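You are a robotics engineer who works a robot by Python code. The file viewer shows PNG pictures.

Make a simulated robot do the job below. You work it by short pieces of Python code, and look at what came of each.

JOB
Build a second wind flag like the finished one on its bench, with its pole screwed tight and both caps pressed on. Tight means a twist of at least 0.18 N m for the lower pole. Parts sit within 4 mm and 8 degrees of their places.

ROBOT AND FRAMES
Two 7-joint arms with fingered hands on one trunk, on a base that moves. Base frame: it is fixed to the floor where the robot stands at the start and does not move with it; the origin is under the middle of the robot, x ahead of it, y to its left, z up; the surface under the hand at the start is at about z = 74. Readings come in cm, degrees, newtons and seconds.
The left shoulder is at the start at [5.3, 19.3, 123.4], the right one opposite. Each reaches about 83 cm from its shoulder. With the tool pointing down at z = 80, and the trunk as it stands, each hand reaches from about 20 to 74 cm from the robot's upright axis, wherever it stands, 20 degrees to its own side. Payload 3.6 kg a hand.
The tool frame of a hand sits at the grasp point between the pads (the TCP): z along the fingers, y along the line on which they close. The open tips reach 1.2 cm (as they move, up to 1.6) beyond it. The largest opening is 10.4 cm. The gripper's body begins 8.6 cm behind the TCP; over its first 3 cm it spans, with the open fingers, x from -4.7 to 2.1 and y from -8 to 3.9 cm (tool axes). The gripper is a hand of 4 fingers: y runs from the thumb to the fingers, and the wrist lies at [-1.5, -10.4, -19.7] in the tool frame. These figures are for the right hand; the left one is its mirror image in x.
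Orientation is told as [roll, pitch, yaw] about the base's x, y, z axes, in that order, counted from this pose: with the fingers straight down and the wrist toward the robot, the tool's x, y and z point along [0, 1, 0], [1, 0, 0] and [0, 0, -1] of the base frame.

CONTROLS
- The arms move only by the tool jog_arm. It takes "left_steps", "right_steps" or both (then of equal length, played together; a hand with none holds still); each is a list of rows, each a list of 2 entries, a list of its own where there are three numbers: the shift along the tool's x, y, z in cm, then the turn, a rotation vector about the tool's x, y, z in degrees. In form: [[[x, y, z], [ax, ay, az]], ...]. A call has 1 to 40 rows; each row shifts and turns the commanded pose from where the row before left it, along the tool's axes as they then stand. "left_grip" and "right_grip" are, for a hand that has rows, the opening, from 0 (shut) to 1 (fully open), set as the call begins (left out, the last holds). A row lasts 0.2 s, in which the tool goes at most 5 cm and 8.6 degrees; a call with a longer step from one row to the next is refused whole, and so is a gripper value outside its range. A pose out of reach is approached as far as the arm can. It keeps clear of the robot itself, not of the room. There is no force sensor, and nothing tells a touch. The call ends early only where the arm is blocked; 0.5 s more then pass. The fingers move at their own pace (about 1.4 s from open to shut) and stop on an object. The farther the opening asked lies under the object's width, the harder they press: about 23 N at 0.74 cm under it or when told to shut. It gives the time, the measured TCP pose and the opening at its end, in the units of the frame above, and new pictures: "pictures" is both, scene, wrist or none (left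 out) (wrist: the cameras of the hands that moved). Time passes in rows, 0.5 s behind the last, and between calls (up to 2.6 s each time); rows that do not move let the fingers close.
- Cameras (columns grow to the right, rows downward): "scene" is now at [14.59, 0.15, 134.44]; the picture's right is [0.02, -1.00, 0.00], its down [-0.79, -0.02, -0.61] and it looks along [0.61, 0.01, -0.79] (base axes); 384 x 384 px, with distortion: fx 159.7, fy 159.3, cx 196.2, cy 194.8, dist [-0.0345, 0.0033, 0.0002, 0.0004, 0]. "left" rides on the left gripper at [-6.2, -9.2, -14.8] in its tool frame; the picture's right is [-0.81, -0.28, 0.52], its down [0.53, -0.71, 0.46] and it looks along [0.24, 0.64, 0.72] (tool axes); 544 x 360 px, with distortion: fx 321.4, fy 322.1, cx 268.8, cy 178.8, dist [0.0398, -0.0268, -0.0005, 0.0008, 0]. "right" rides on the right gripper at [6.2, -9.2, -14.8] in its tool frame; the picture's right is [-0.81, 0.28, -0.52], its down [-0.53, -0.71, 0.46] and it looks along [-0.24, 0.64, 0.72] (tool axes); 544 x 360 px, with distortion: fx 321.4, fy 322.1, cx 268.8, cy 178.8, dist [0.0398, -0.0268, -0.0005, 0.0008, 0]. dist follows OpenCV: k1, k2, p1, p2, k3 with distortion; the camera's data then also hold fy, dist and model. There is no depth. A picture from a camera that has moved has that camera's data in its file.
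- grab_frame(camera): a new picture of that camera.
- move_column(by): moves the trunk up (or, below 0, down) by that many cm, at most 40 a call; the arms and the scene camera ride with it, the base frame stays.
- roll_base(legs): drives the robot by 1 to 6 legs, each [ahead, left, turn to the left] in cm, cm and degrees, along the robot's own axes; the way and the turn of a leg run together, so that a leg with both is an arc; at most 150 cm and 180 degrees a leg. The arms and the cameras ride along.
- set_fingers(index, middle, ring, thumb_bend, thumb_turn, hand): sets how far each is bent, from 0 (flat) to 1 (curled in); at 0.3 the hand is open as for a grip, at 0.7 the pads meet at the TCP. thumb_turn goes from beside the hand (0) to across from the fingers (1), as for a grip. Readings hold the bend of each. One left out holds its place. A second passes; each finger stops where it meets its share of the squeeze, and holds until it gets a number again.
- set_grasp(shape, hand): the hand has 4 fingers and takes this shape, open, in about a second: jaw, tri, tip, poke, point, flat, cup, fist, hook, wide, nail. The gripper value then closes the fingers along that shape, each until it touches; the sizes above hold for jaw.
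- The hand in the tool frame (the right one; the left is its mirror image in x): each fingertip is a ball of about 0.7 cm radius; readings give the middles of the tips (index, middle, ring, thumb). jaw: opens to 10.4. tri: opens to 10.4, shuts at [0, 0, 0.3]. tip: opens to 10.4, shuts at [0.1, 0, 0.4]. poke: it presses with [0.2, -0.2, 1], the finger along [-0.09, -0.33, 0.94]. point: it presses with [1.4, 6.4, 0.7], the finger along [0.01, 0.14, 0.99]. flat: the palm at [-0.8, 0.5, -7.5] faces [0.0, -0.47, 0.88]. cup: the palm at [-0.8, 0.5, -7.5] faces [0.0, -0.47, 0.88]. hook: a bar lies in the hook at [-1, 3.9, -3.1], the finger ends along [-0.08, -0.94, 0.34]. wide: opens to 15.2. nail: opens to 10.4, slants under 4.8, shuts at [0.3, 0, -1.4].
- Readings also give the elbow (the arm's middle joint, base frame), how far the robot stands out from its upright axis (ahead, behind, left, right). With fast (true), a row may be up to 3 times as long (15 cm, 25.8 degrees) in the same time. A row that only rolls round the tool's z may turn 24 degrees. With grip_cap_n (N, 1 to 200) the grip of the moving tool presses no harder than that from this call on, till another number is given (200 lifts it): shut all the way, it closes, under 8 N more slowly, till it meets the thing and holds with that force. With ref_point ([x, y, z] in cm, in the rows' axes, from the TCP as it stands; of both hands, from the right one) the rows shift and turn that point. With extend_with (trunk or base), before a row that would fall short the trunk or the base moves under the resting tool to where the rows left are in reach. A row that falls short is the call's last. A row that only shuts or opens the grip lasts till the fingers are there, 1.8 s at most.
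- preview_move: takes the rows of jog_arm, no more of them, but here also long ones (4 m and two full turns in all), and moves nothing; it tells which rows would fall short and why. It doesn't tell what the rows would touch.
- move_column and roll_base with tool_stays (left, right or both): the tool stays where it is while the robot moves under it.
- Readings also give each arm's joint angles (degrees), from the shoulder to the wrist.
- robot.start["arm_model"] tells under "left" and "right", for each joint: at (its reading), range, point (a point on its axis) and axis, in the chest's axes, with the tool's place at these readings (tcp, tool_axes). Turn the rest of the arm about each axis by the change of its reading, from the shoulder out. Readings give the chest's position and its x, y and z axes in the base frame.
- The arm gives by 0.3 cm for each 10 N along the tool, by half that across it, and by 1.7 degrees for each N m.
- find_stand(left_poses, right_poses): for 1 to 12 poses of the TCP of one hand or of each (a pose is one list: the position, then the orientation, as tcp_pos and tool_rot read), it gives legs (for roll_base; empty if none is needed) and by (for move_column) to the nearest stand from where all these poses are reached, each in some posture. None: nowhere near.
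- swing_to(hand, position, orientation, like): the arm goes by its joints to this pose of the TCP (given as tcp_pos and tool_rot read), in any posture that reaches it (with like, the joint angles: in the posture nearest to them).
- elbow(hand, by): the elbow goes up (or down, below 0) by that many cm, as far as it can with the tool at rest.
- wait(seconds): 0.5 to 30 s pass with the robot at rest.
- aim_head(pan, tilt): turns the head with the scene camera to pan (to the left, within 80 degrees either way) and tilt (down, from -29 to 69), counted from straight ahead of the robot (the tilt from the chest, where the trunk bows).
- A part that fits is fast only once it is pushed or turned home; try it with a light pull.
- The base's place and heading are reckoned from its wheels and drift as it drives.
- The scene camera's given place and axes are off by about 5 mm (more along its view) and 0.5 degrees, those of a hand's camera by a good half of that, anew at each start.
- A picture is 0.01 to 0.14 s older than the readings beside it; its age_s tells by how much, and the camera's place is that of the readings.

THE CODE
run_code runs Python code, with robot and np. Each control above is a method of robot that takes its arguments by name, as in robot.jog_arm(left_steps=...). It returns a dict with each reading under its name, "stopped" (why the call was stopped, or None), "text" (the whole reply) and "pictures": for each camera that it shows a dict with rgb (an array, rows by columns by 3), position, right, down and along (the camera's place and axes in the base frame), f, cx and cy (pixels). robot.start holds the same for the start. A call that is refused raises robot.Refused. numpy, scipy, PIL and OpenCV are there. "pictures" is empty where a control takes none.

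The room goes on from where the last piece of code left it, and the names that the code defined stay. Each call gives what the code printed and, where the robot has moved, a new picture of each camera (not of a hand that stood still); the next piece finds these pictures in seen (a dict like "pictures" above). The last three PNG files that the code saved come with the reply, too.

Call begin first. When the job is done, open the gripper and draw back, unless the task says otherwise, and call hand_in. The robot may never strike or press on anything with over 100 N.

Request:
begin()

```text
The code runs in /workdir/runs/start0.
clock: 0.0
left_tcp_pos: [40.65, 26.46, 100.07]
left_tool_rot: [-0.1, 0.0, 0.1]
left_gripper_width: 10.35
left_shape: jaw
left_bend: [0.3, 0.3, 0.3, 0.3, 0.97]
left_fingertips: [[-0.6, 5.78, 0.35], [1.1, 5.86, 0.42], [2.84, 5.96, -0.01], [0.05, -5.86, 0.21]]
left_joint angles: [31.3, 37.9, 4.8, 138.8, 37.0, -104.9, 25.6]
left_elbow: [12.3, 38.73, 100.02]
right_tcp_pos: [40.82, -9.81, 96.15]
right_tool_rot: [0.1, 0.0, 0.0]
right_gripper_width: 10.36
right_shape: jaw
right_bend: [0.3, 0.3, 0.3, 0.3, 0.97]
right_fingertips: [[0.69, 5.75, 0.24], [-1.12, 5.94, 0.41], [-2.83, 5.93, -0.08], [-0.01, -5.9, 0.2]]
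right_joint angles: [35.5, 8.2, -23.2, 137.3, -2.1, -112.9, 23.7]
right_elbow: [15.27, -22.7, 93.96]
trunk travel left (down, up): [-46.2, 7.4]
robot x, y, heading: [-0.22, 0.04, -0.1]
stands out: [48.4, 26.0, 46.1, 29.2]
chest position: [3.41, -0.09, 124.14]
chest axes: [[0.9297, 0.0, -0.3682], [0.0, 1.0, 0.0], [0.3682, 0.0, 0.9297]]
head pan, tilt: [1.1, 52.5]
at 0 s; pictures: scene, right, left
```

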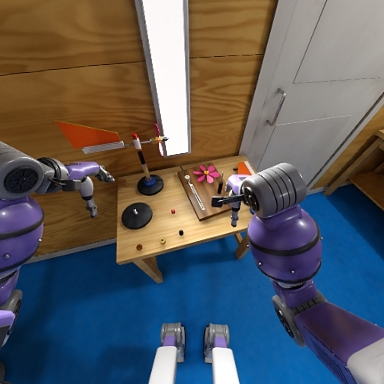

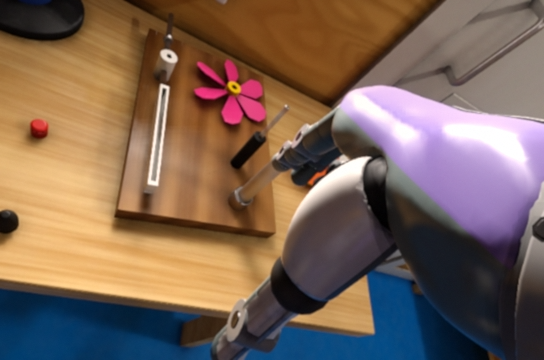

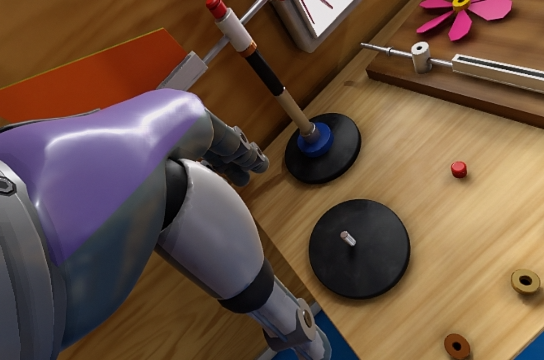

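```python
import cv2, json, os
from PIL import Image
print(robot.start.keys())
print(robot.start["arm_model"])
P=robot.start["pictures"]
for k,v in P.items():
    print(k,{a:(b if a!='rgb' else b.shape) for a,b in v.items()})
def save(img,name,s=2,box=None):
    if box is not None:
        x0,y0,x1,y1=box; img=img[y0:y1,x0:x1]
    Image.fromarray(cv2.resize(img,None,fx=s,fy=s,interpolation=cv2.INTER_CUBIC)).save(name)
save(P['scene']['rgb'],'a.png',5,(40,100,280,290))
save(P['left']['rgb'],'b.png',2.5)
save(P['right']['rgb'],'c.png',2.5)
print(os.listdir('.'))
```

```text
dict_keys(['stopped', 'text', 'clock', 'left_tcp_pos', 'left_tool_rot', 'left_gripper_width', 'left_shape', 'left_bend', 'left_fingertips', 'left_joint angles', 'left_elbow', 'right_tcp_pos', 'right_tool_rot', 'right_gripper_width', 'right_shape', 'right_bend', 'right_fingertips', 'right_joint angles', 'right_elbow', 'trunk travel left (down, up)', 'robot x, y, heading', 'stands out', 'chest position', 'chest axes', 'head pan, tilt', 'pictures', 'arm_model'])
{'left': {'at': [31.26, 37.87, 4.84, 138.79, 37.04, -104.86, 25.63], 'range': [[-66.0, 170.0], [-23.0, 147.0], [-147.0, 147.0], [2.0, 144.0], [-164.0, 164.0], [-115.0, 115.0], [-172.0, 172.0]], 'point': [[2.0, 12.46, 0.0], [2.0, 19.26, 0.0], [5.83, 25.01, -6.32], [17.19, 38.61, -19.42], [21.95, 36.08, -11.39], [26.56, 27.9, 5.79], [31.25, 27.9, 2.93]], 'axis': [[0.0, -1.0, 0.0], [0.8548, 0.0, 0.5189], [-0.4096, -0.6139, 0.6748], [0.3896, -0.7866, -0.4791], [-0.2352, 0.418, -0.8775], [-0.2253, -0.9017, -0.3691], [-0.8536, 0.0, 0.521]], 'slides': [False, False, False, False, False, False, False], 'tcp': [43.53, 26.4, -8.7], 'tool_axes': [[0.0, 1.0, -0.0001], [0.9298, 0.0001, 0.3681], [0.3681, -0.0001, -0.9298]]}, 'right': {'at': [35.5, 8.21, -23.23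, 137.26, -2.12, -112.87, 23.67], 'range': [[-66.0, 170.0], [-23.0, 147.0], [-147.0, 147.0], [2.0, 144.0], [-164.0, 164.0], [-115.0, 115.0], [-172.0, 172.0]], 'point': [[2.0, -12.46, 0.0], [2.0, -19.26, 0.0], [7.38, -20.6, -7.54], [22.21, -22.58, -23.72], [26.01, -18.62, -15.76], [28.12, -11.38, 2.31], [32.82, -11.38, -0.56]], 'axis': [[0.0, -1.0, 0.0], [-0.8141, 0.0, -0.5807], [0.5747, -0.1429, -0.8058], [0.2448, -0.9095, 0.3359], [0.1078, 0.3698, 0.9228], [0.2091, -0.9159, 0.3426], [0.8536, 0.0, -0.521]], 'slides': [False, False, False, False, False, False, False], 'tcp': [45.1, -9.88, -12.18], 'tool_axes': [[0.0001, 1.0, 0.0001], [0.9298, -0.0001, 0.3682], [0.3682, 0.0, -0.9298]]}}
scene {'position': array([ 14.59,   0.15, 134.44]), 'right': array([ 0.0197, -0.9998,  0.    ]), 'down': array([-0.7937, -0.0156, -0.6081]), 'along': array([ 0.608 ,  0.012 , -0.7939]), 'f': 159.7, 'cx': 196.2, 'cy': 194.8, 'fy': 159.3, 'dist': array([-0.0345,  0.0033,  0.0002,  0.0004,  0.    ]), 'model': 'radial', 'age_s': 0.016, 'rgb': (384, 384, 3)}
right {'position': array([ 31.57,  -3.55, 111.13]), 'right': array([ 0.2763, -0.8101,  0.5172]), 'down': array([-0.7135, -0.5334, -0.4542]), 'along': array([ 0.6439, -0.2435, -0.7254]), 'f': 321.4, 'cx': 268.8, 'cy': 178.8, 'fy': 322.1, 'dist': array([ 0.0398, -0.0268, -0.0005,  0.0008,  0.    ]), 'model': 'radial', 'age_s': 0.025, 'rgb': (360, 544, 3)}
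left {'position': array([ 31.38,  20.17, 114.95]), 'right': array([-0.274 , -0.8108, -0.5173]), 'down': array([-0.7129,  0.5323, -0.4567]), 'along': array([ 0.6456,  0.2436, -0.7239]), 'f': 321.4, 'cx': 268.8, 'cy': 178.8, 'fy': 322.1, 'dist': array([ 0.0398, -0.0268, -0.0005,  0.0008,  0.    ]), 'model': 'radial', 'age_s': 0.021, 'rgb': (360, 544, 3)}
['now.json', '.link', '.new', 'a.png', '.mark', 'c.png', '.shown', 'printed.txt', 'pics', 'b.png']
at 0 s; pictures: a.png, b.png, c.png
```

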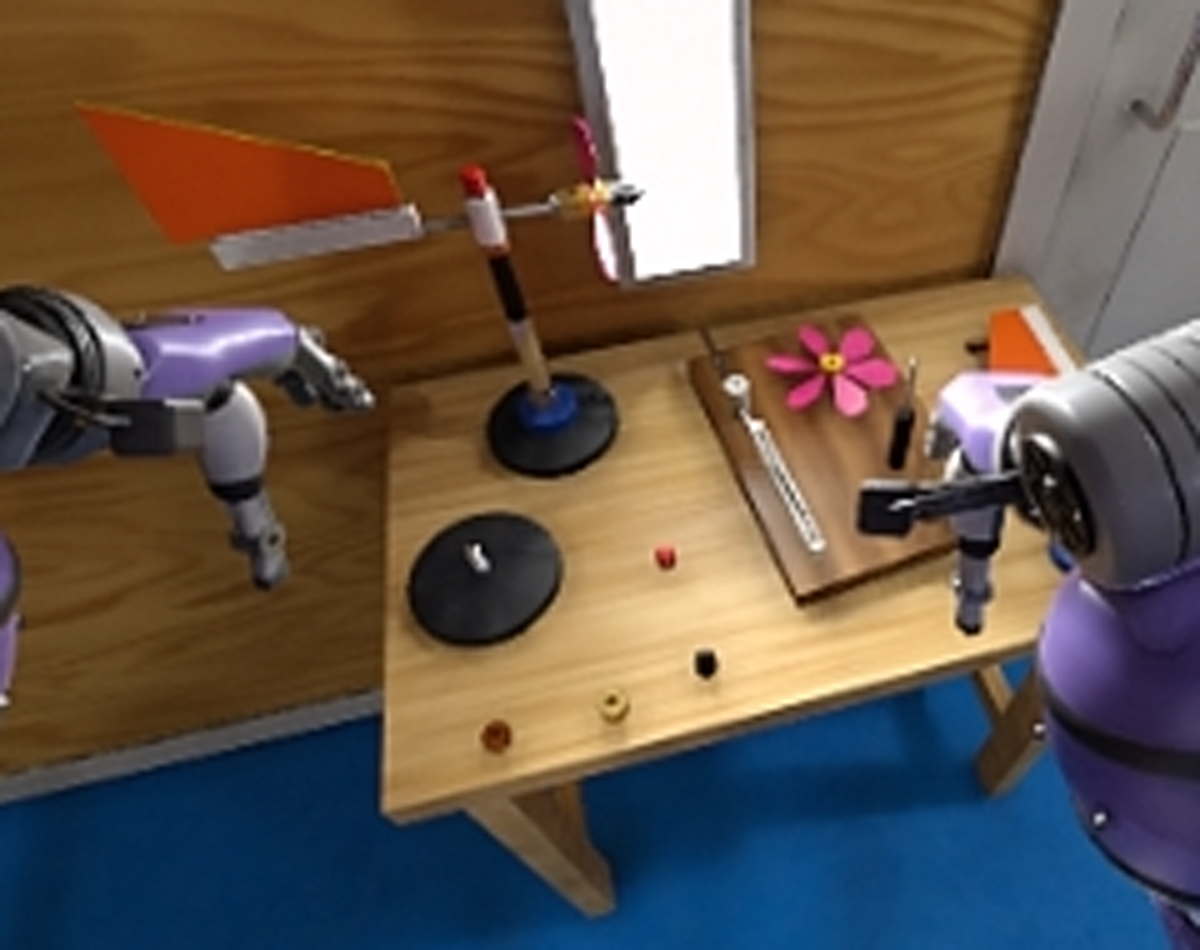

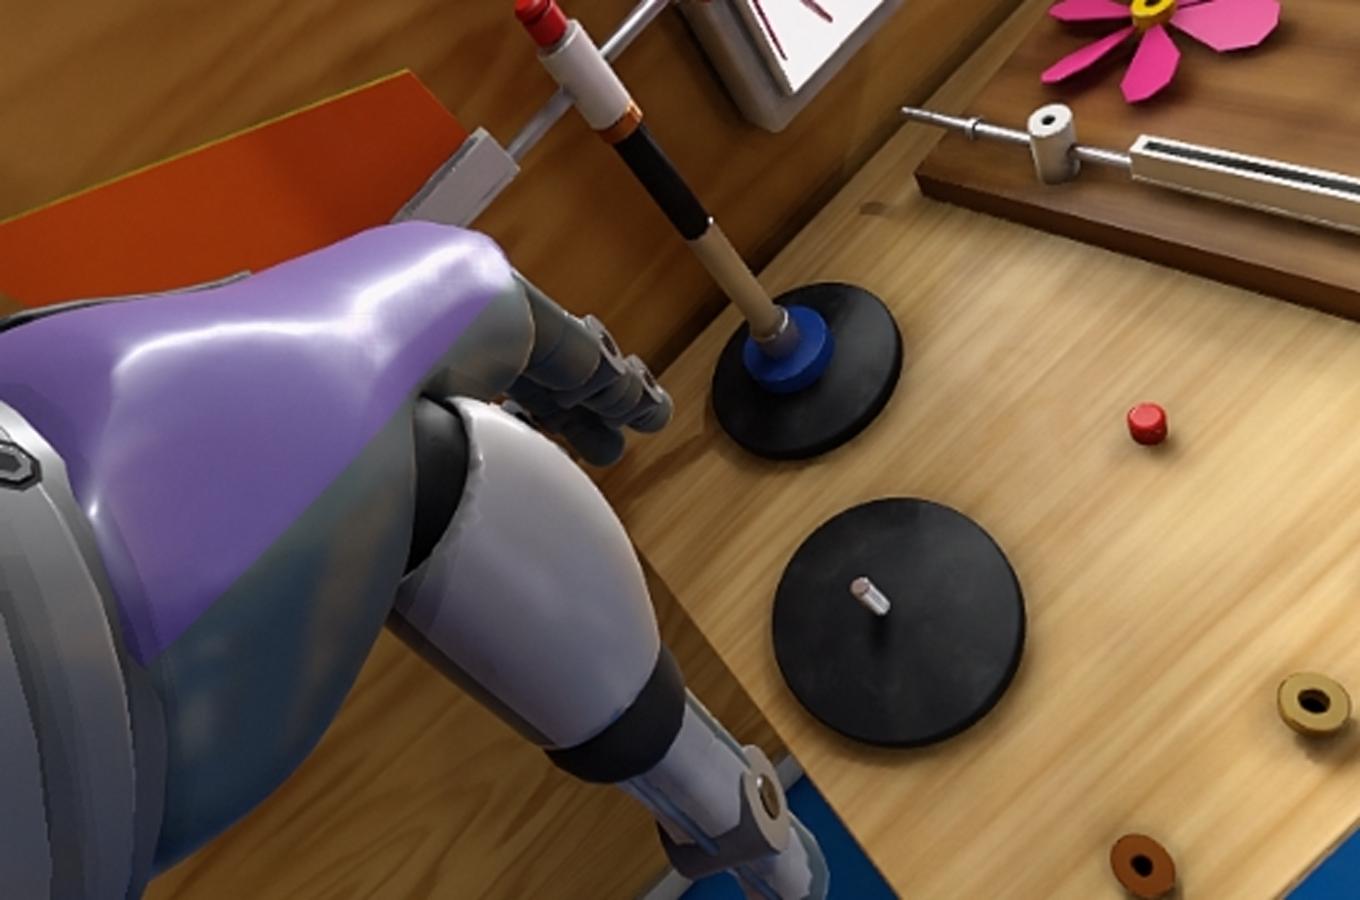

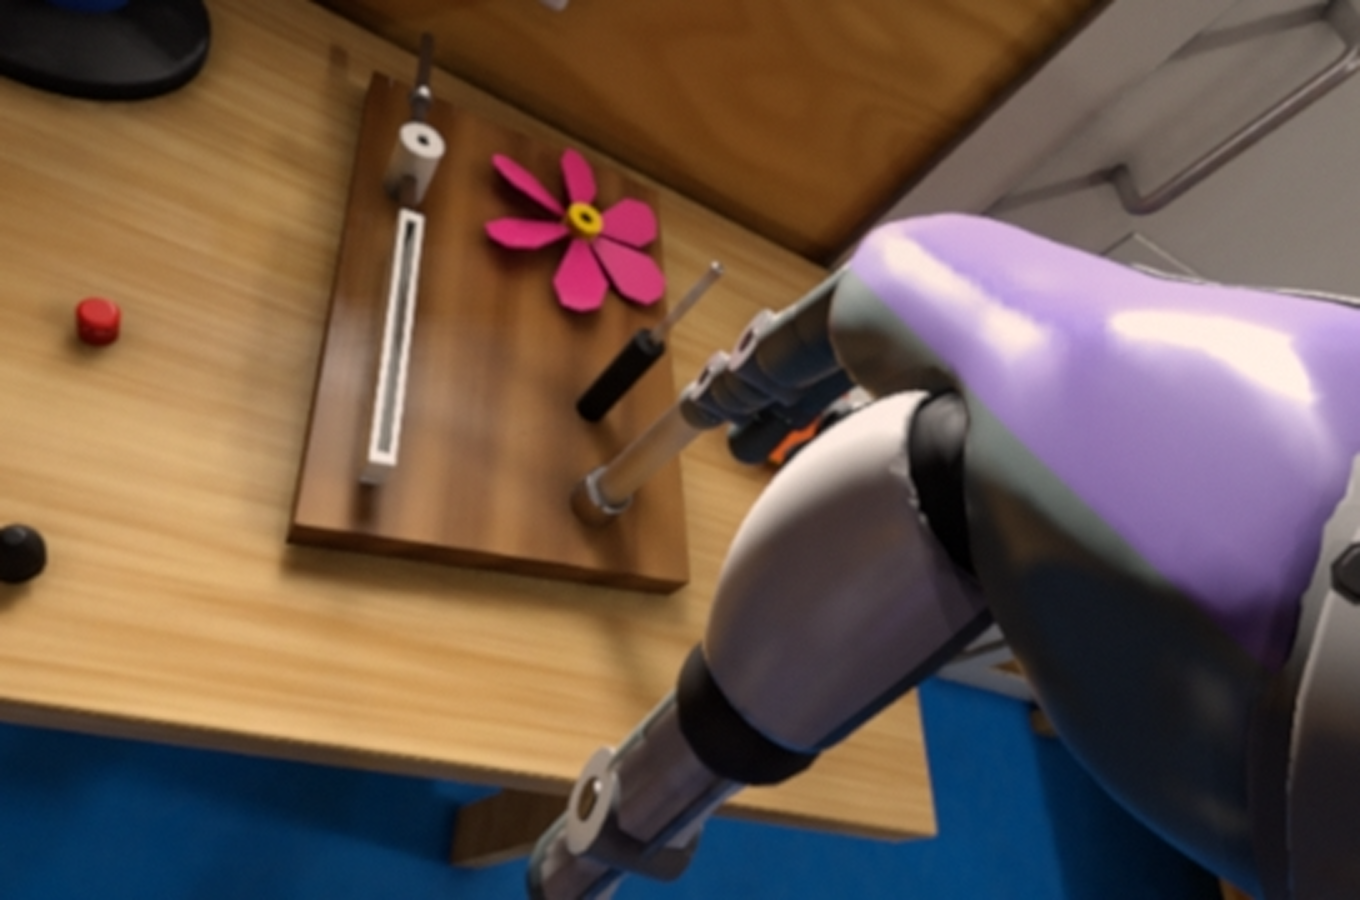

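```python
from scipy.spatial.transform import Rotation as Rot
from scipy.optimize import least_squares
np.set_printoptions(precision=2,suppress=True,linewidth=160)
R0=np.array([[0,1,0],[1,0,0],[0,0,-1]],float).T
def rpy2R(r): return Rot.from_euler('xyz',r,degrees=True).as_matrix()@R0
def R2rpy(R): return Rot.from_matrix(R@R0.T).as_euler('xyz',degrees=True)
def Rax(ax,deg):
    ax=np.array(ax,float); return Rot.from_rotvec(ax/np.linalg.norm(ax)*np.radians(deg)).as_matrix()
def Rz(d): return Rax([0,0,1],d)
def unit(v): v=np.array(v,float); return v/np.linalg.norm(v)
S={'last':robot.start}
def upd(r):
    S['last']=r
    if r.get('stopped'): print('STOPPED:',r['stopped'])
    return r
def pose(h):
    r=S['last']; return np.array(r[h+'_tcp_pos'],float), rpy2R(r[h+'_tool_rot'])
def K(c): return np.array([[c['f'],0,c['cx']],[0,c.get('fy',c['f']),c['cy']],[0,0,1]])
def CR(c):
    M=np.array([c['right'],c['down'],c['along']],float).T
    u,s,vt=np.linalg.svd(M); return u@vt
def ray(c,uv):
    p=cv2.undistortPointsIter(np.array([[uv]],float),K(c),np.array(c['dist'],float),None,None,(3,50,1e-9))[0,0]
    return np.array(c['position'],float), unit(CR(c)@np.array([p[0],p[1],1]))
def proj(c,X):
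    X=np.atleast_2d(np.array(X,float)); Y=(X-c['position'])@CR(c)
    p,_=cv2.projectPoints(Y,np.zeros(3),np.zeros(3),K(c),np.array(c['dist'],float)); p=p[:,0]
    return p[0] if len(p)==1 else p
def onz(c,uv,z):
    o,d=ray(c,uv); return o+d*(z-o[2])/d[2]
def tri(*obs):
    A=np.zeros((3,3));b=np.zeros(3);L=[]
    for c,uv in obs:
        o,d=ray(c,uv); M=np.eye(3)-np.outer(d,d); A+=M;b+=M@o;L.append((o,M))
    X=np.linalg.solve(A,b); return X,np.array([np.linalg.norm(M@(X-o)) for o,M in L])
def un(u,v,s,x0=0,y0=0): return ((u+.5)/s-.5+x0,(v+.5)/s-.5+y0)
sc,lc,rc=P['scene'],P['left'],P['right']
print('red cap',tri((sc,un(665,553,5,40,100)),(lc,un(1147,415,2.5)),(rc,un(97,312,2.5))))
print('hub top',tri((sc,un(736,383,5,40,100)),(lc,un(1049,120,2.5)),(rc,un(422,140,2.5))))
print('rotor top',tri((sc,un(832,361,5,40,100)),(lc,un(1153,7,2.5)),(rc,un(585,217,2.5))))
print('stud top',tri((sc,un(472,549,5,40,100)),(lc,un(862,586,2.5))))
print('yellow',tri((sc,un(612,703,5,40,100)),(lc,un(1314,700,2.5))))
print('orange',tri((sc,un(496,735,5,40,100)),(lc,un(1141,864,2.5))))
print('black',tri((sc,un(706,658,5,40,100)),(rc,un(15,537,2.5))))
print('pin top',tri((sc,un(912,360,5,40,100)),(rc,un(716,268,2.5))))
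print('model cap',tri((sc,un(472,173,5,40,100)),(lc,un(533,5,2.5))))
print('model tail corner',tri((sc,un(386,162,5,40,100)),(lc,un(408,69,2.5))))
for n,uv in dict(fl=(385,812),bl=(388,388),br=(1025,277)).items(): print(n,onz(sc,un(*uv,5,40,100),74))
print('fr',onz(rc,un(935,830,2.5),74))
print(robot.start['text'])
```

```text
red cap (array([50.74, 10.75, 76.61]), array([0.32, 0.22, 0.11]))
hub top (array([66.07,  5.33, 81.35]), array([0.18, 0.03, 0.15]))
rotor top (array([71.17, -3.6 , 79.31]), array([0.08, 0.15, 0.2 ]))
stud top (array([48.24, 25.61, 80.58]), array([0.22, 0.22]))
yellow (array([37.49, 13.38, 76.34]), array([0.31, 0.31]))
orange (array([35.07, 21.91, 75.45]), array([0.3, 0.3]))
black (array([41.75,  6.96, 75.08]), array([0.2, 0.2]))
pin top (array([59.75, -9.18, 90.6 ]), array([0.16, 0.16]))
model cap (array([ 65.39,  23.19, 102.91]), array([0.13, 0.13]))
model tail corner (array([ 63.93,  28.22, 104.63]), array([0.16, 0.16]))
fl [29.4  29.46 74.  ]
bl [71.76 42.86 74.  ]
br [ 91.26 -27.06  74.  ]
fr [ 50.7 -39.9  74. ]
clock: 0.0
left_tcp_pos: [40.65, 26.46, 100.07]
left_tool_rot: [-0.1, 0.0, 0.1]
left_gripper_width: 10.35
left_shape: jaw
left_bend: [0.3, 0.3, 0.3, 0.3, 0.97]
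left_fingertips: [[-0.6, 5.78, 0.35], [1.1, 5.86, 0.42], [2.84, 5.96, -0.01], [0.05, -5.86, 0.21]]
left_joint angles: [31.3, 37.9, 4.8, 138.8, 37.0, -104.9, 25.6]
left_elbow: [12.3, 38.73, 100.02]
right_tcp_pos: [40.82, -9.81, 96.15]
right_tool_rot: [0.1, 0.0, 0.0]
right_gripper_width: 10.36
right_shape: jaw
right_bend: [0.3, 0.3, 0.3, 0.3, 0.97]
right_fingertips: [[0.69, 5.75, 0.24], [-1.12, 5.94, 0.41], [-2.83, 5.93, -0.08], [-0.01, -5.9, 0.2]]
right_joint angles: [35.5, 8.2, -23.2, 137.3, -2.1, -112.9, 23.7]
right_elbow: [15.27, -22.7, 93.96]
trunk travel left (down, up): [-46.2, 7.4]
robot x, y, heading: [-0.22, 0.04, -0.1]
stands out: [48.4, 26.0, 46.1, 29.2]
chest position: [3.41, -0.09, 124.14]
chest axes: [[0.9297, 0.0, -0.3682], [0.0, 1.0, 0.0], [0.3682, 0.0, 0.9297]]
head pan, tilt: [1.1, 52.5]
at 0 s; pictures: none, as the robot has not moved
```

```python
CMD={h:pose(h) for h in ('left','right')}
def rows_to(p0,Ra,p1,Rb,v=3.0,w=7.0,nmin=1):
    rv=Rot.from_matrix(Ra.T@Rb).as_rotvec()
    n=int(max(nmin,np.ceil(np.linalg.norm(p1-p0)/v-1e-9),np.ceil(np.degrees(np.linalg.norm(rv))/w-1e-9)))
    rows=[];R=Ra.copy()
    for i in range(n):
        rows.append([list(map(float,R.T@(p1-p0)/n)),list(map(float,np.degrees(rv)/n))])
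        R=R@Rot.from_rotvec(rv/n).as_matrix()
    return rows
def path_rows(h,wps,v=3.0,w=7.0,start=None):
    p,R=start if start is not None else CMD[h]; rows=[]
    for q,Q in wps:
        q=p if q is None else np.array(q,float); Q=R if Q is None else (rpy2R(Q) if np.shape(Q)==(3,) else Q)
        rows+=rows_to(p,R,q,Q,v,w); p,R=q,Q
    return rows,(p,R)
def err(h):
    p,R=pose(h); q,Q=CMD[h]
    return p-q,np.degrees(Rot.from_matrix(R@Q.T).as_rotvec())
def st(h):
    r=S['last']; e=err(h)
    print(h,'t',r['clock'],'pos',r[h+'_tcp_pos'],'rot',r[h+'_tool_rot'],'w',r[h+'_gripper_width'],'err',e[0],e[1],'J',r[h+'_joint angles'])
def sync(h): CMD[h]=pose(h)
def path(h,wps,v=3.0,w=7.0,grip=None,pics='none',quiet=False,**kw):
    rows,end=path_rows(h,wps,v,w)
    r=None
    for i in range(0,len(rows),40):
        a={h+'_steps':rows[i:i+40]}
        if grip is not None and i==0: a[h+'_grip']=grip
        if pics!='none' and i+40>=len(rows): a['pictures']=pics
        r=upd(robot.jog_arm(**a,**kw))
        if r['stopped']: break
    CMD[h]=end
    if not quiet or r['stopped']: st(h)
    if r['stopped']: 
        print(r['text'][:400]); sync(h)
    return r
def go(h,p=None,R=None,**kw): return path(h,[(p,R)],**kw)
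def rel(h,d,**kw): return go(h,CMD[h][0]+np.array(d,float),None,**kw)
def prev(h,wps,start=None):
    rows,_=path_rows(h,wps,v=400,w=170,start=start)
    r=robot.preview_move(**{h+'_steps':rows}); print(r['text'][:900]); return r
def grab(cam):
    r=robot.grab_frame(camera=cam); return r['pictures'][cam]
r=go('right',[45,-30,104],[0,-10,-10],pics='both')
print(r['text'])
```

```text
right t 2.1 pos [45.13, -30.17, 104.09] rot [-0.1, -9.9, -9.9] w 10.36 err [ 0.13 -0.17  0.09] [-0.08  0.12  0.08] J [38.2, 25.7, 11.3, 136.1, 21.4, -107.3, 15.9]
clock: 2.1
left_tcp_pos: [40.65, 26.44, 100.06]
left_tool_rot: [-0.1, 0.0, 0.1]
left_gripper_width: 10.35
left_shape: jaw
left_bend: [0.3, 0.3, 0.3, 0.3, 0.97]
left_fingertips: [[-0.6, 5.78, 0.35], [1.1, 5.86, 0.42], [2.84, 5.96, -0.01], [0.05, -5.86, 0.21]]
left_joint angles: [31.2, 37.9, 4.8, 138.8, 37.0, -104.8, 25.6]
left_elbow: [12.3, 38.73, 100.02]
right_tcp_pos: [45.13, -30.17, 104.09]
right_tool_rot: [-0.1, -9.9, -9.9]
right_gripper_width: 10.36
right_shape: jaw
right_bend: [0.3, 0.3, 0.3, 0.3, 0.97]
right_fingertips: [[0.69, 5.75, 0.24], [-1.12, 5.94, 0.41], [-2.83, 5.93, -0.08], [-0.01, -5.9, 0.2]]
right_joint angles: [38.2, 25.7, 11.3, 136.1, 21.4, -107.3, 15.9]
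right_elbow: [16.03, -33.34, 97.58]
right joints allow a turn about the tool's z of: [20.0, -230.0]
trunk travel left (down, up): [-46.2, 7.4]
robot x, y, heading: [-0.22, 0.04, -0.1]
stands out: [52.1, 26.0, 46.1, 40.0]
chest position: [3.4, -0.1, 124.16]
chest axes: [[0.9299, 0.0, -0.3678], [0.0, 1.0, 0.0001], [0.3678, -0.0001, 0.9299]]
head pan, tilt: [1.1, 52.5]
at 2 s; pictures: scene, right
```

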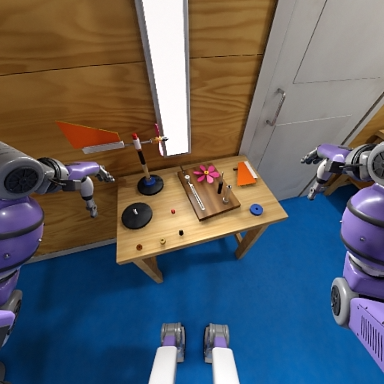

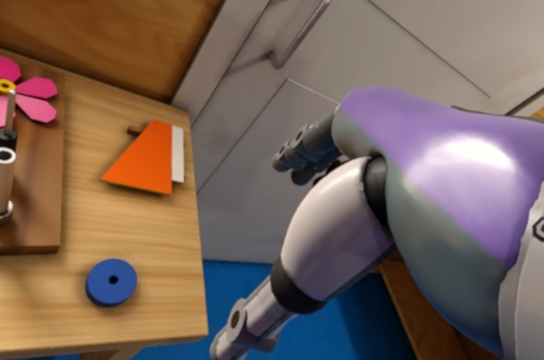

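```python
V={}
V['s1']=seen['scene'];V['r1']=seen['right']
save(seen['scene']['rgb'],'a.png',7,(110,130,300,270))
save(seen['right']['rgb'],'b.png',4,(0,40,260,340))
```

```text
at 2 s; pictures: a.png, b.png
```

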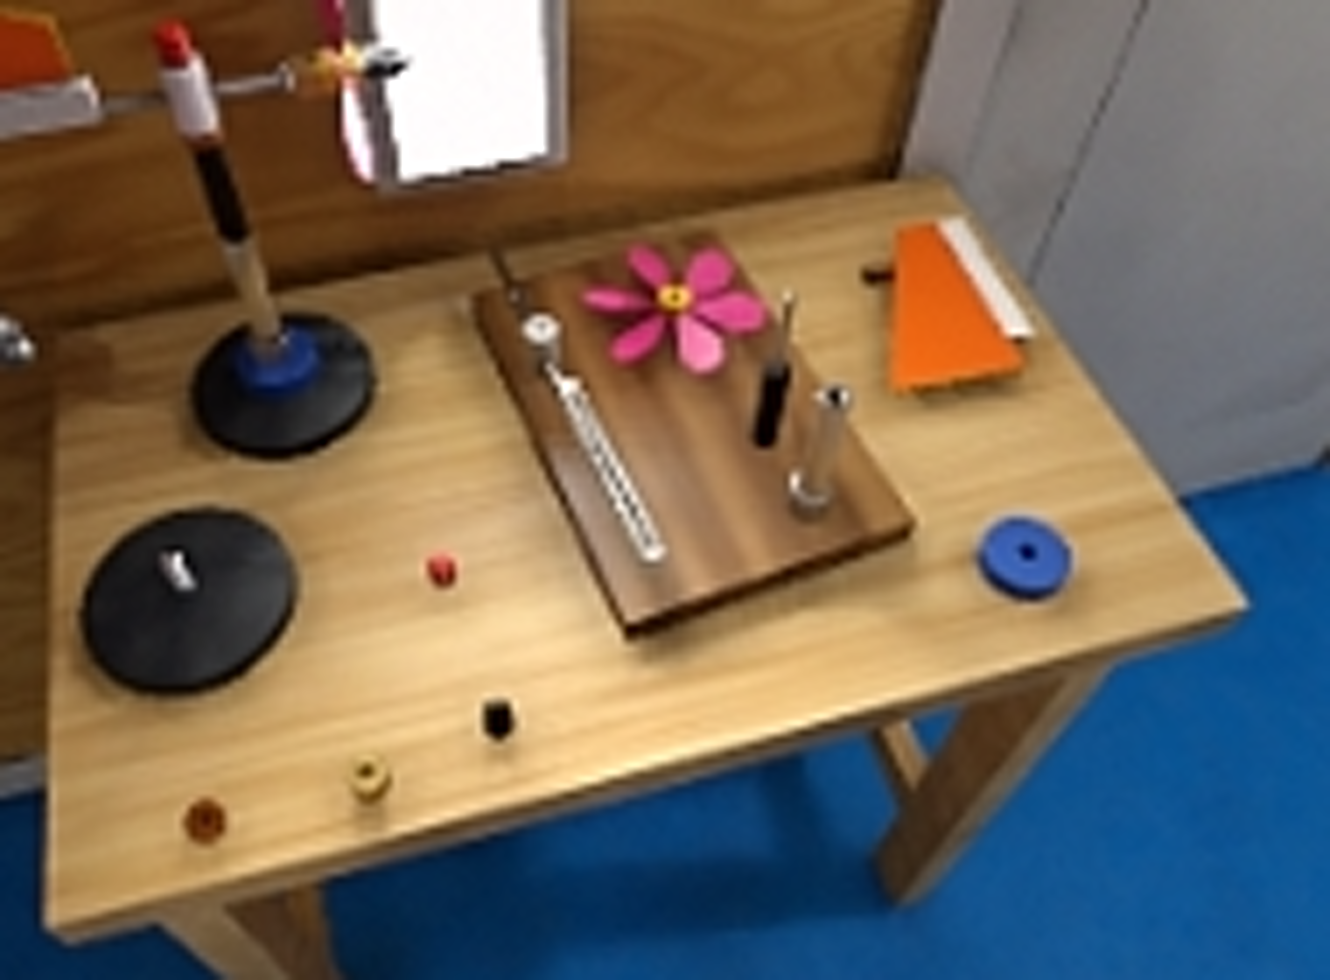

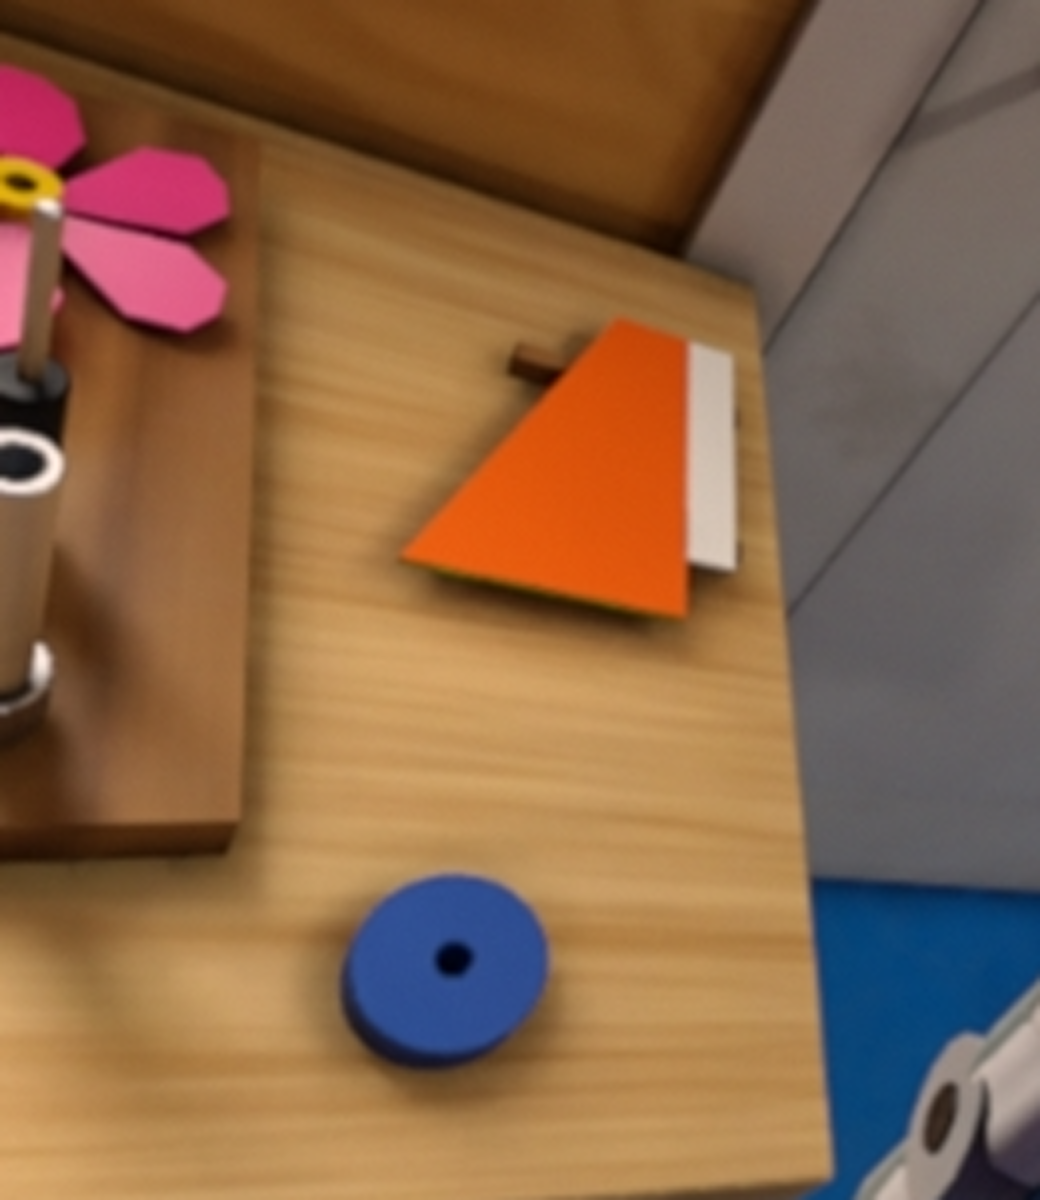

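```python
CAMP={'left':np.array([-6.2,-9.2,-14.8]),'right':np.array([6.2,-9.2,-14.8])}
FREE={'left':unit([-0.084,0.49,0.868]),'right':unit([0.084,0.49,0.868])}
def view_pose(h,target,dist,rpy):
    R=rpy2R(rpy); c=np.array(target,float)-R@FREE[h]*dist
    return c-R@CAMP[h],R
p,R=view_pose('left',[65,18,97],36,[0,-50,-10]); print(p)
prev('left',[(p,R)])
```

```text
[ 48.86  30.21 101.11]
every row is in reach
left fingertips at the last pose, as now bent (base frame): [[52.7, 28.8, 105.3], [53.1, 30.5, 105.4], [53.2, 32.2, 105.7], [45.3, 30.8, 96.4]]
at 2 s; pictures: scene
```

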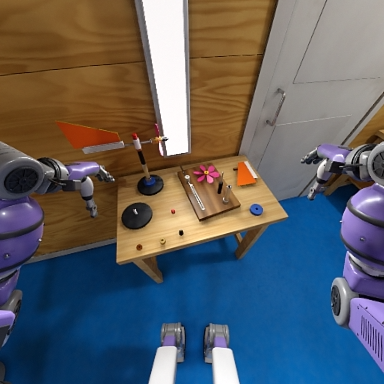

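```python
r=go('left',p,R,pics='wrist'); V['l2']=r['pictures']['left']
save(V['l2']['rgb'],'a.png',3.5,(150,0,544,360))
```

```text
left t 4.1 pos [48.92, 30.19, 101.07] rot [0.1, -50.1, -9.9] w 10.35 err [ 0.06 -0.02 -0.04] [ 0.05 -0.11  0.18] J [3.8, 31.3, 17.7, 125.2, 48.4, -24.0, -10.6]
at 4 s; pictures: scene, left, a.png
```

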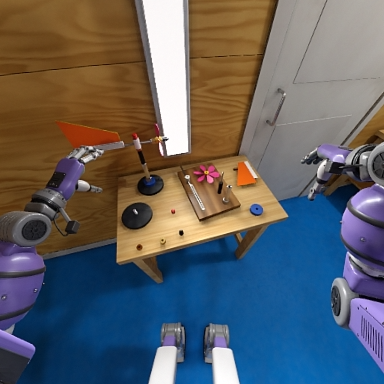

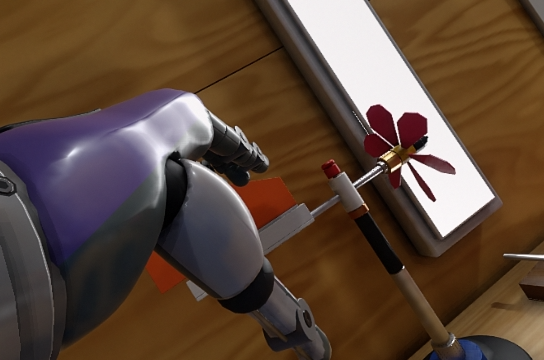

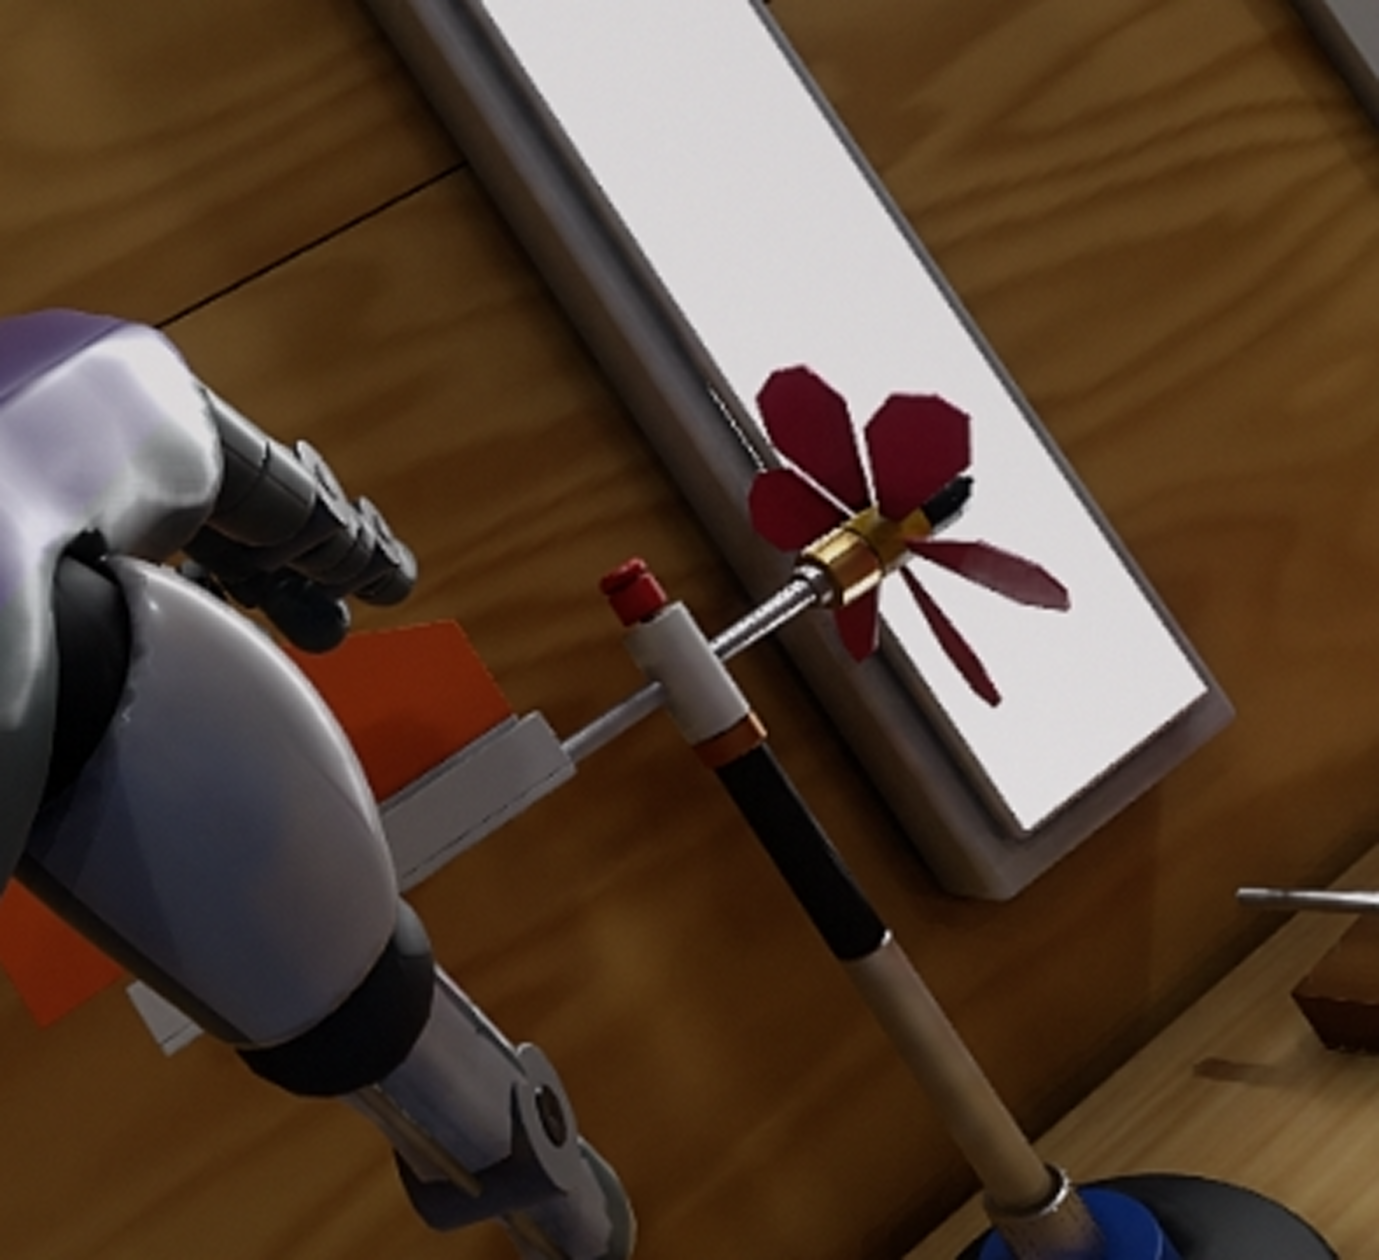

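```python
l2=V['l2']; s0=sc
f=lambda u,v:un(u,v,3.5,150,0)
g=lambda u,v:un(u,v,5,40,100)
k=lambda u,v:un(u,v,2.5)
print('cap top',tri((l2,f(622,572)),(lc,k(531,3)),(sc,g(472,173))))
print('tail front corner',tri((l2,f(456,620)),(lc,k(408,69)),(sc,g(386,162))))
print('slot front top',tri((l2,f(540,712)),(lc,k(480,128))))
print('slot front bot',tri((l2,f(576,770)),(lc,k(520,170))))
print('tail rear low',tri((l2,f(46,1026)),(sc,g(175,246))))
print('slot rear low',tri((l2,f(168,1054)),(sc,g(228,270))))
print('nose',tri((l2,f(972,482)),(sc,g(640,192))))
print('pole joint',tri((l2,f(868,945)),(lc,k(697,229))))
p,R=view_pose('left',[67,15,99],27,[0,-45,0]); print(p)
prev('left',[(p,R)])
```

```text
cap top (array([ 66.03,  23.36, 102.58]), array([0.14, 0.18, 0.18]))
tail front corner (array([ 64.77,  28.5 , 104.16]), array([0.22, 0.18, 0.31]))
slot front top (array([ 65.81,  27.93, 100.27]), array([0.15, 0.15]))
slot front bot (array([64.95, 27.81, 98.23]), array([0., 0.]))
tail rear low (array([ 59.74,  43.32, 100.89]), array([0.24, 0.24]))
slot rear low (array([60.12, 41.04, 98.48]), array([0.19, 0.19]))
nose (array([69.25, 12.19, 98.84]), array([0.22, 0.22]))
pole joint (array([66.64, 23.31, 88.76]), array([0.07, 0.07]))
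[ 58.05  23.47 102.25]
every row is in reach
left fingertips at the last pose, as now bent (base frame): [[62.4, 22.8, 106.1], [62.5, 24.5, 106.1], [62.3, 26.2, 106.5], [54.0, 23.4, 97.9]]
at 4 s; pictures: scene
```

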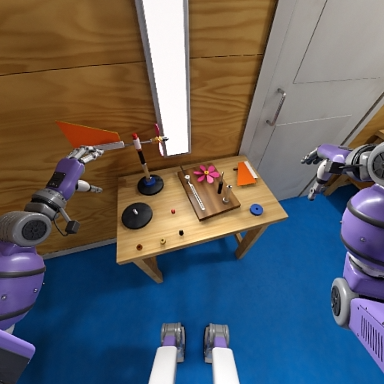

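```python
p,R=view_pose('left',[68,14,99],30,[0,-45,8]); print(p)
r=go('left',p,R,pics='wrist'); V['l3']=r['pictures']['left']
save(V['l3']['rgb'],'a.png',5,(270,60,544,330))
```

```text
[ 55.07  20.99 103.06]
left t 5.4 pos [55.24, 20.79, 103.06] rot [0.3, -44.8, 7.8] w 10.36 err [ 0.17 -0.2   0.  ] [0.18 0.23 0.01] J [26.1, 1.4, -0.8, 127.8, -10.9, -51.3, 9.5]
at 5 s; pictures: scene, left, a.png
```

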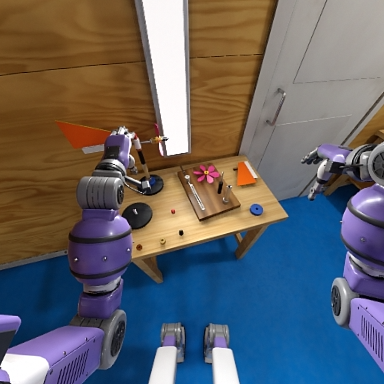

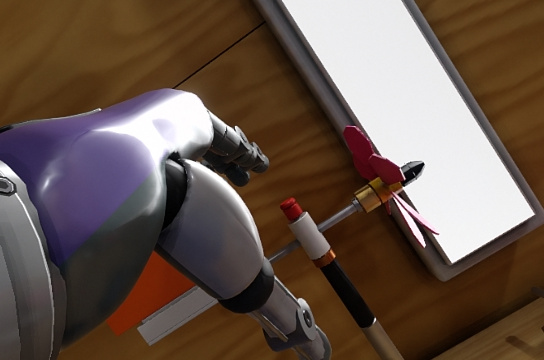

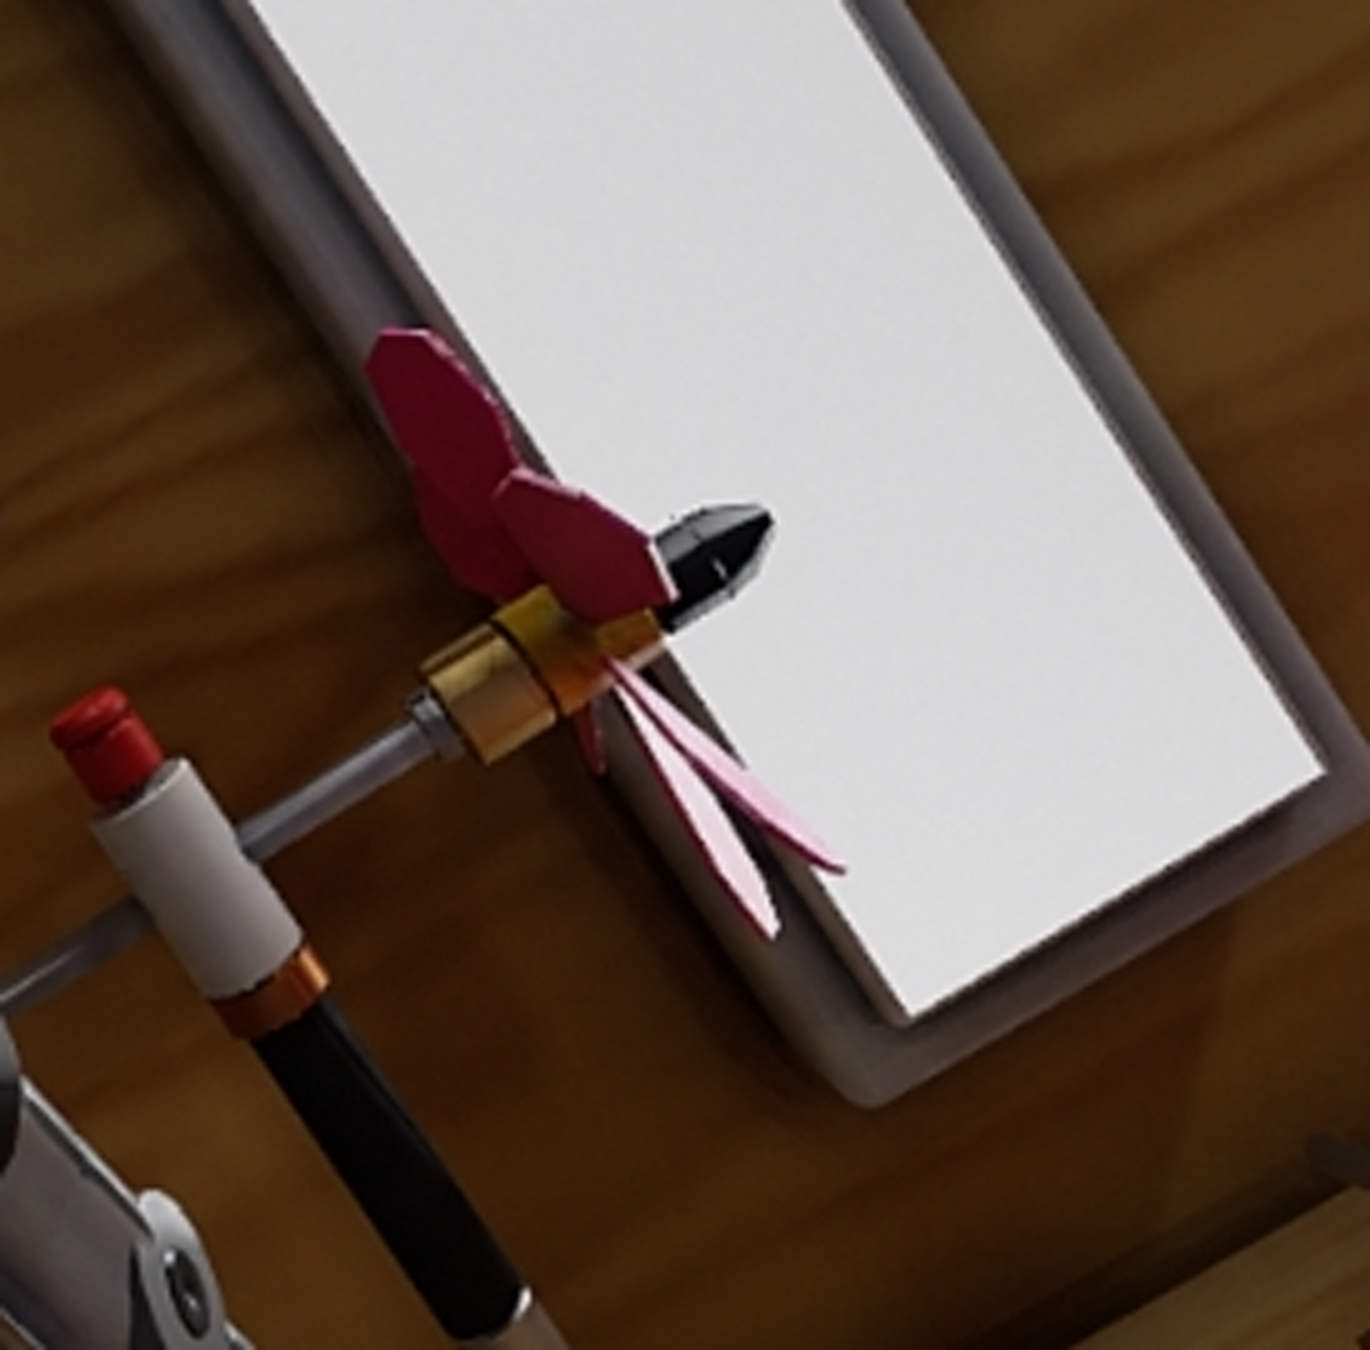

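```python
p,R=view_pose('left',[60,22,79],30,[0,-20,-5]); print(p)
r=path('left',[([50,22,102],[0,-35,0]),(p,R)],pics='wrist'); V['l4']=r['pictures']['left']
save(V['l4']['rgb'],'a.png',4,(250,20,544,360))
p,R=view_pose('left',[58,-5,82],34,[0,-20,-35]); print(p)
prev('left',[([50,20,98],[0,-20,-20]),(p,R)])
```

```text
[51.79 31.47 87.68]
left t 7.4 pos [51.77, 31.41, 87.78] rot [0.3, -20.0, -5.5] w 10.36 err [-0.02 -0.06  0.1 ] [ 0.28 -0.03 -0.4 ] J [19.3, 31.6, 4.8, 109.1, 31.9, -49.4, 1.2]
[53.34  9.32 93.27]
every row is in reach
left fingertips at the last pose, as now bent (base frame): [[57.5, 5.6, 94.9], [58.6, 6.9, 94.9], [59.5, 8.3, 95.3], [48.8, 12.4, 91.0]]
at 7 s; pictures: scene, left, a.png
```

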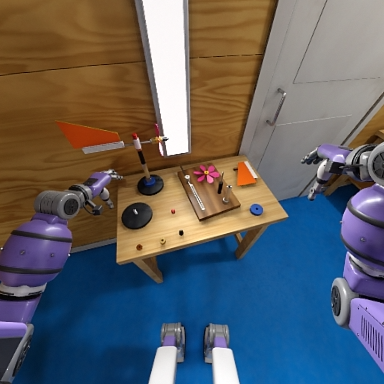

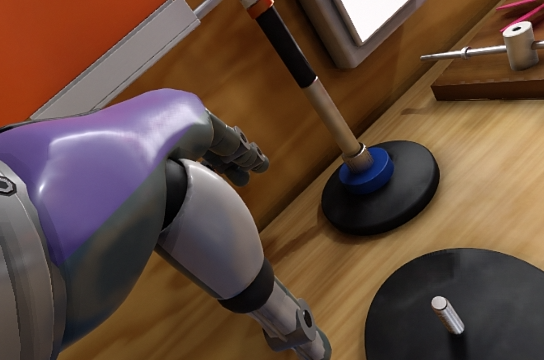

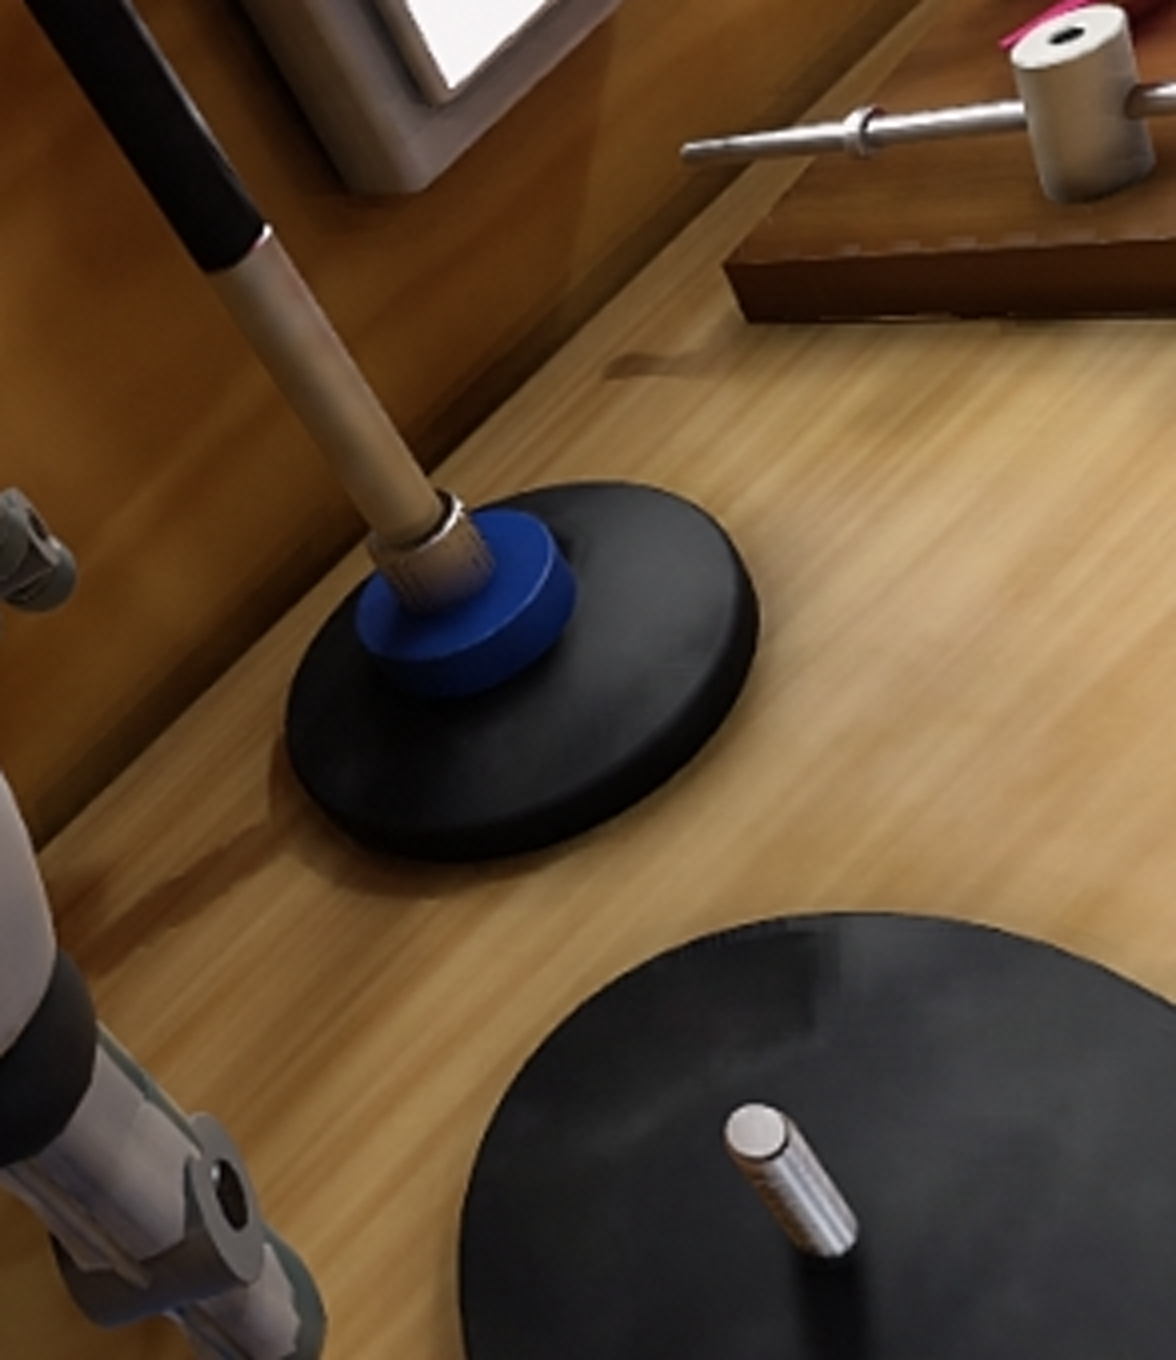

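```python
r=path('left',[([50,22,98],[0,-20,-20]),(p,R)],pics='wrist'); V['l5']=r['pictures']['left']
save(V['l5']['rgb'],'a.png',4,(250,20,544,360))
```

```text
left t 9.8 pos [53.34, 9.17, 93.21] rot [-0.1, -20.0, -35.1] w 10.36 err [ 0.   -0.15 -0.06] [-0.08  0.05 -0.13] J [39.9, 26.1, -20.2, 111.6, 38.8, -60.2, -4.9]
at 10 s; pictures: scene, left, a.png
```

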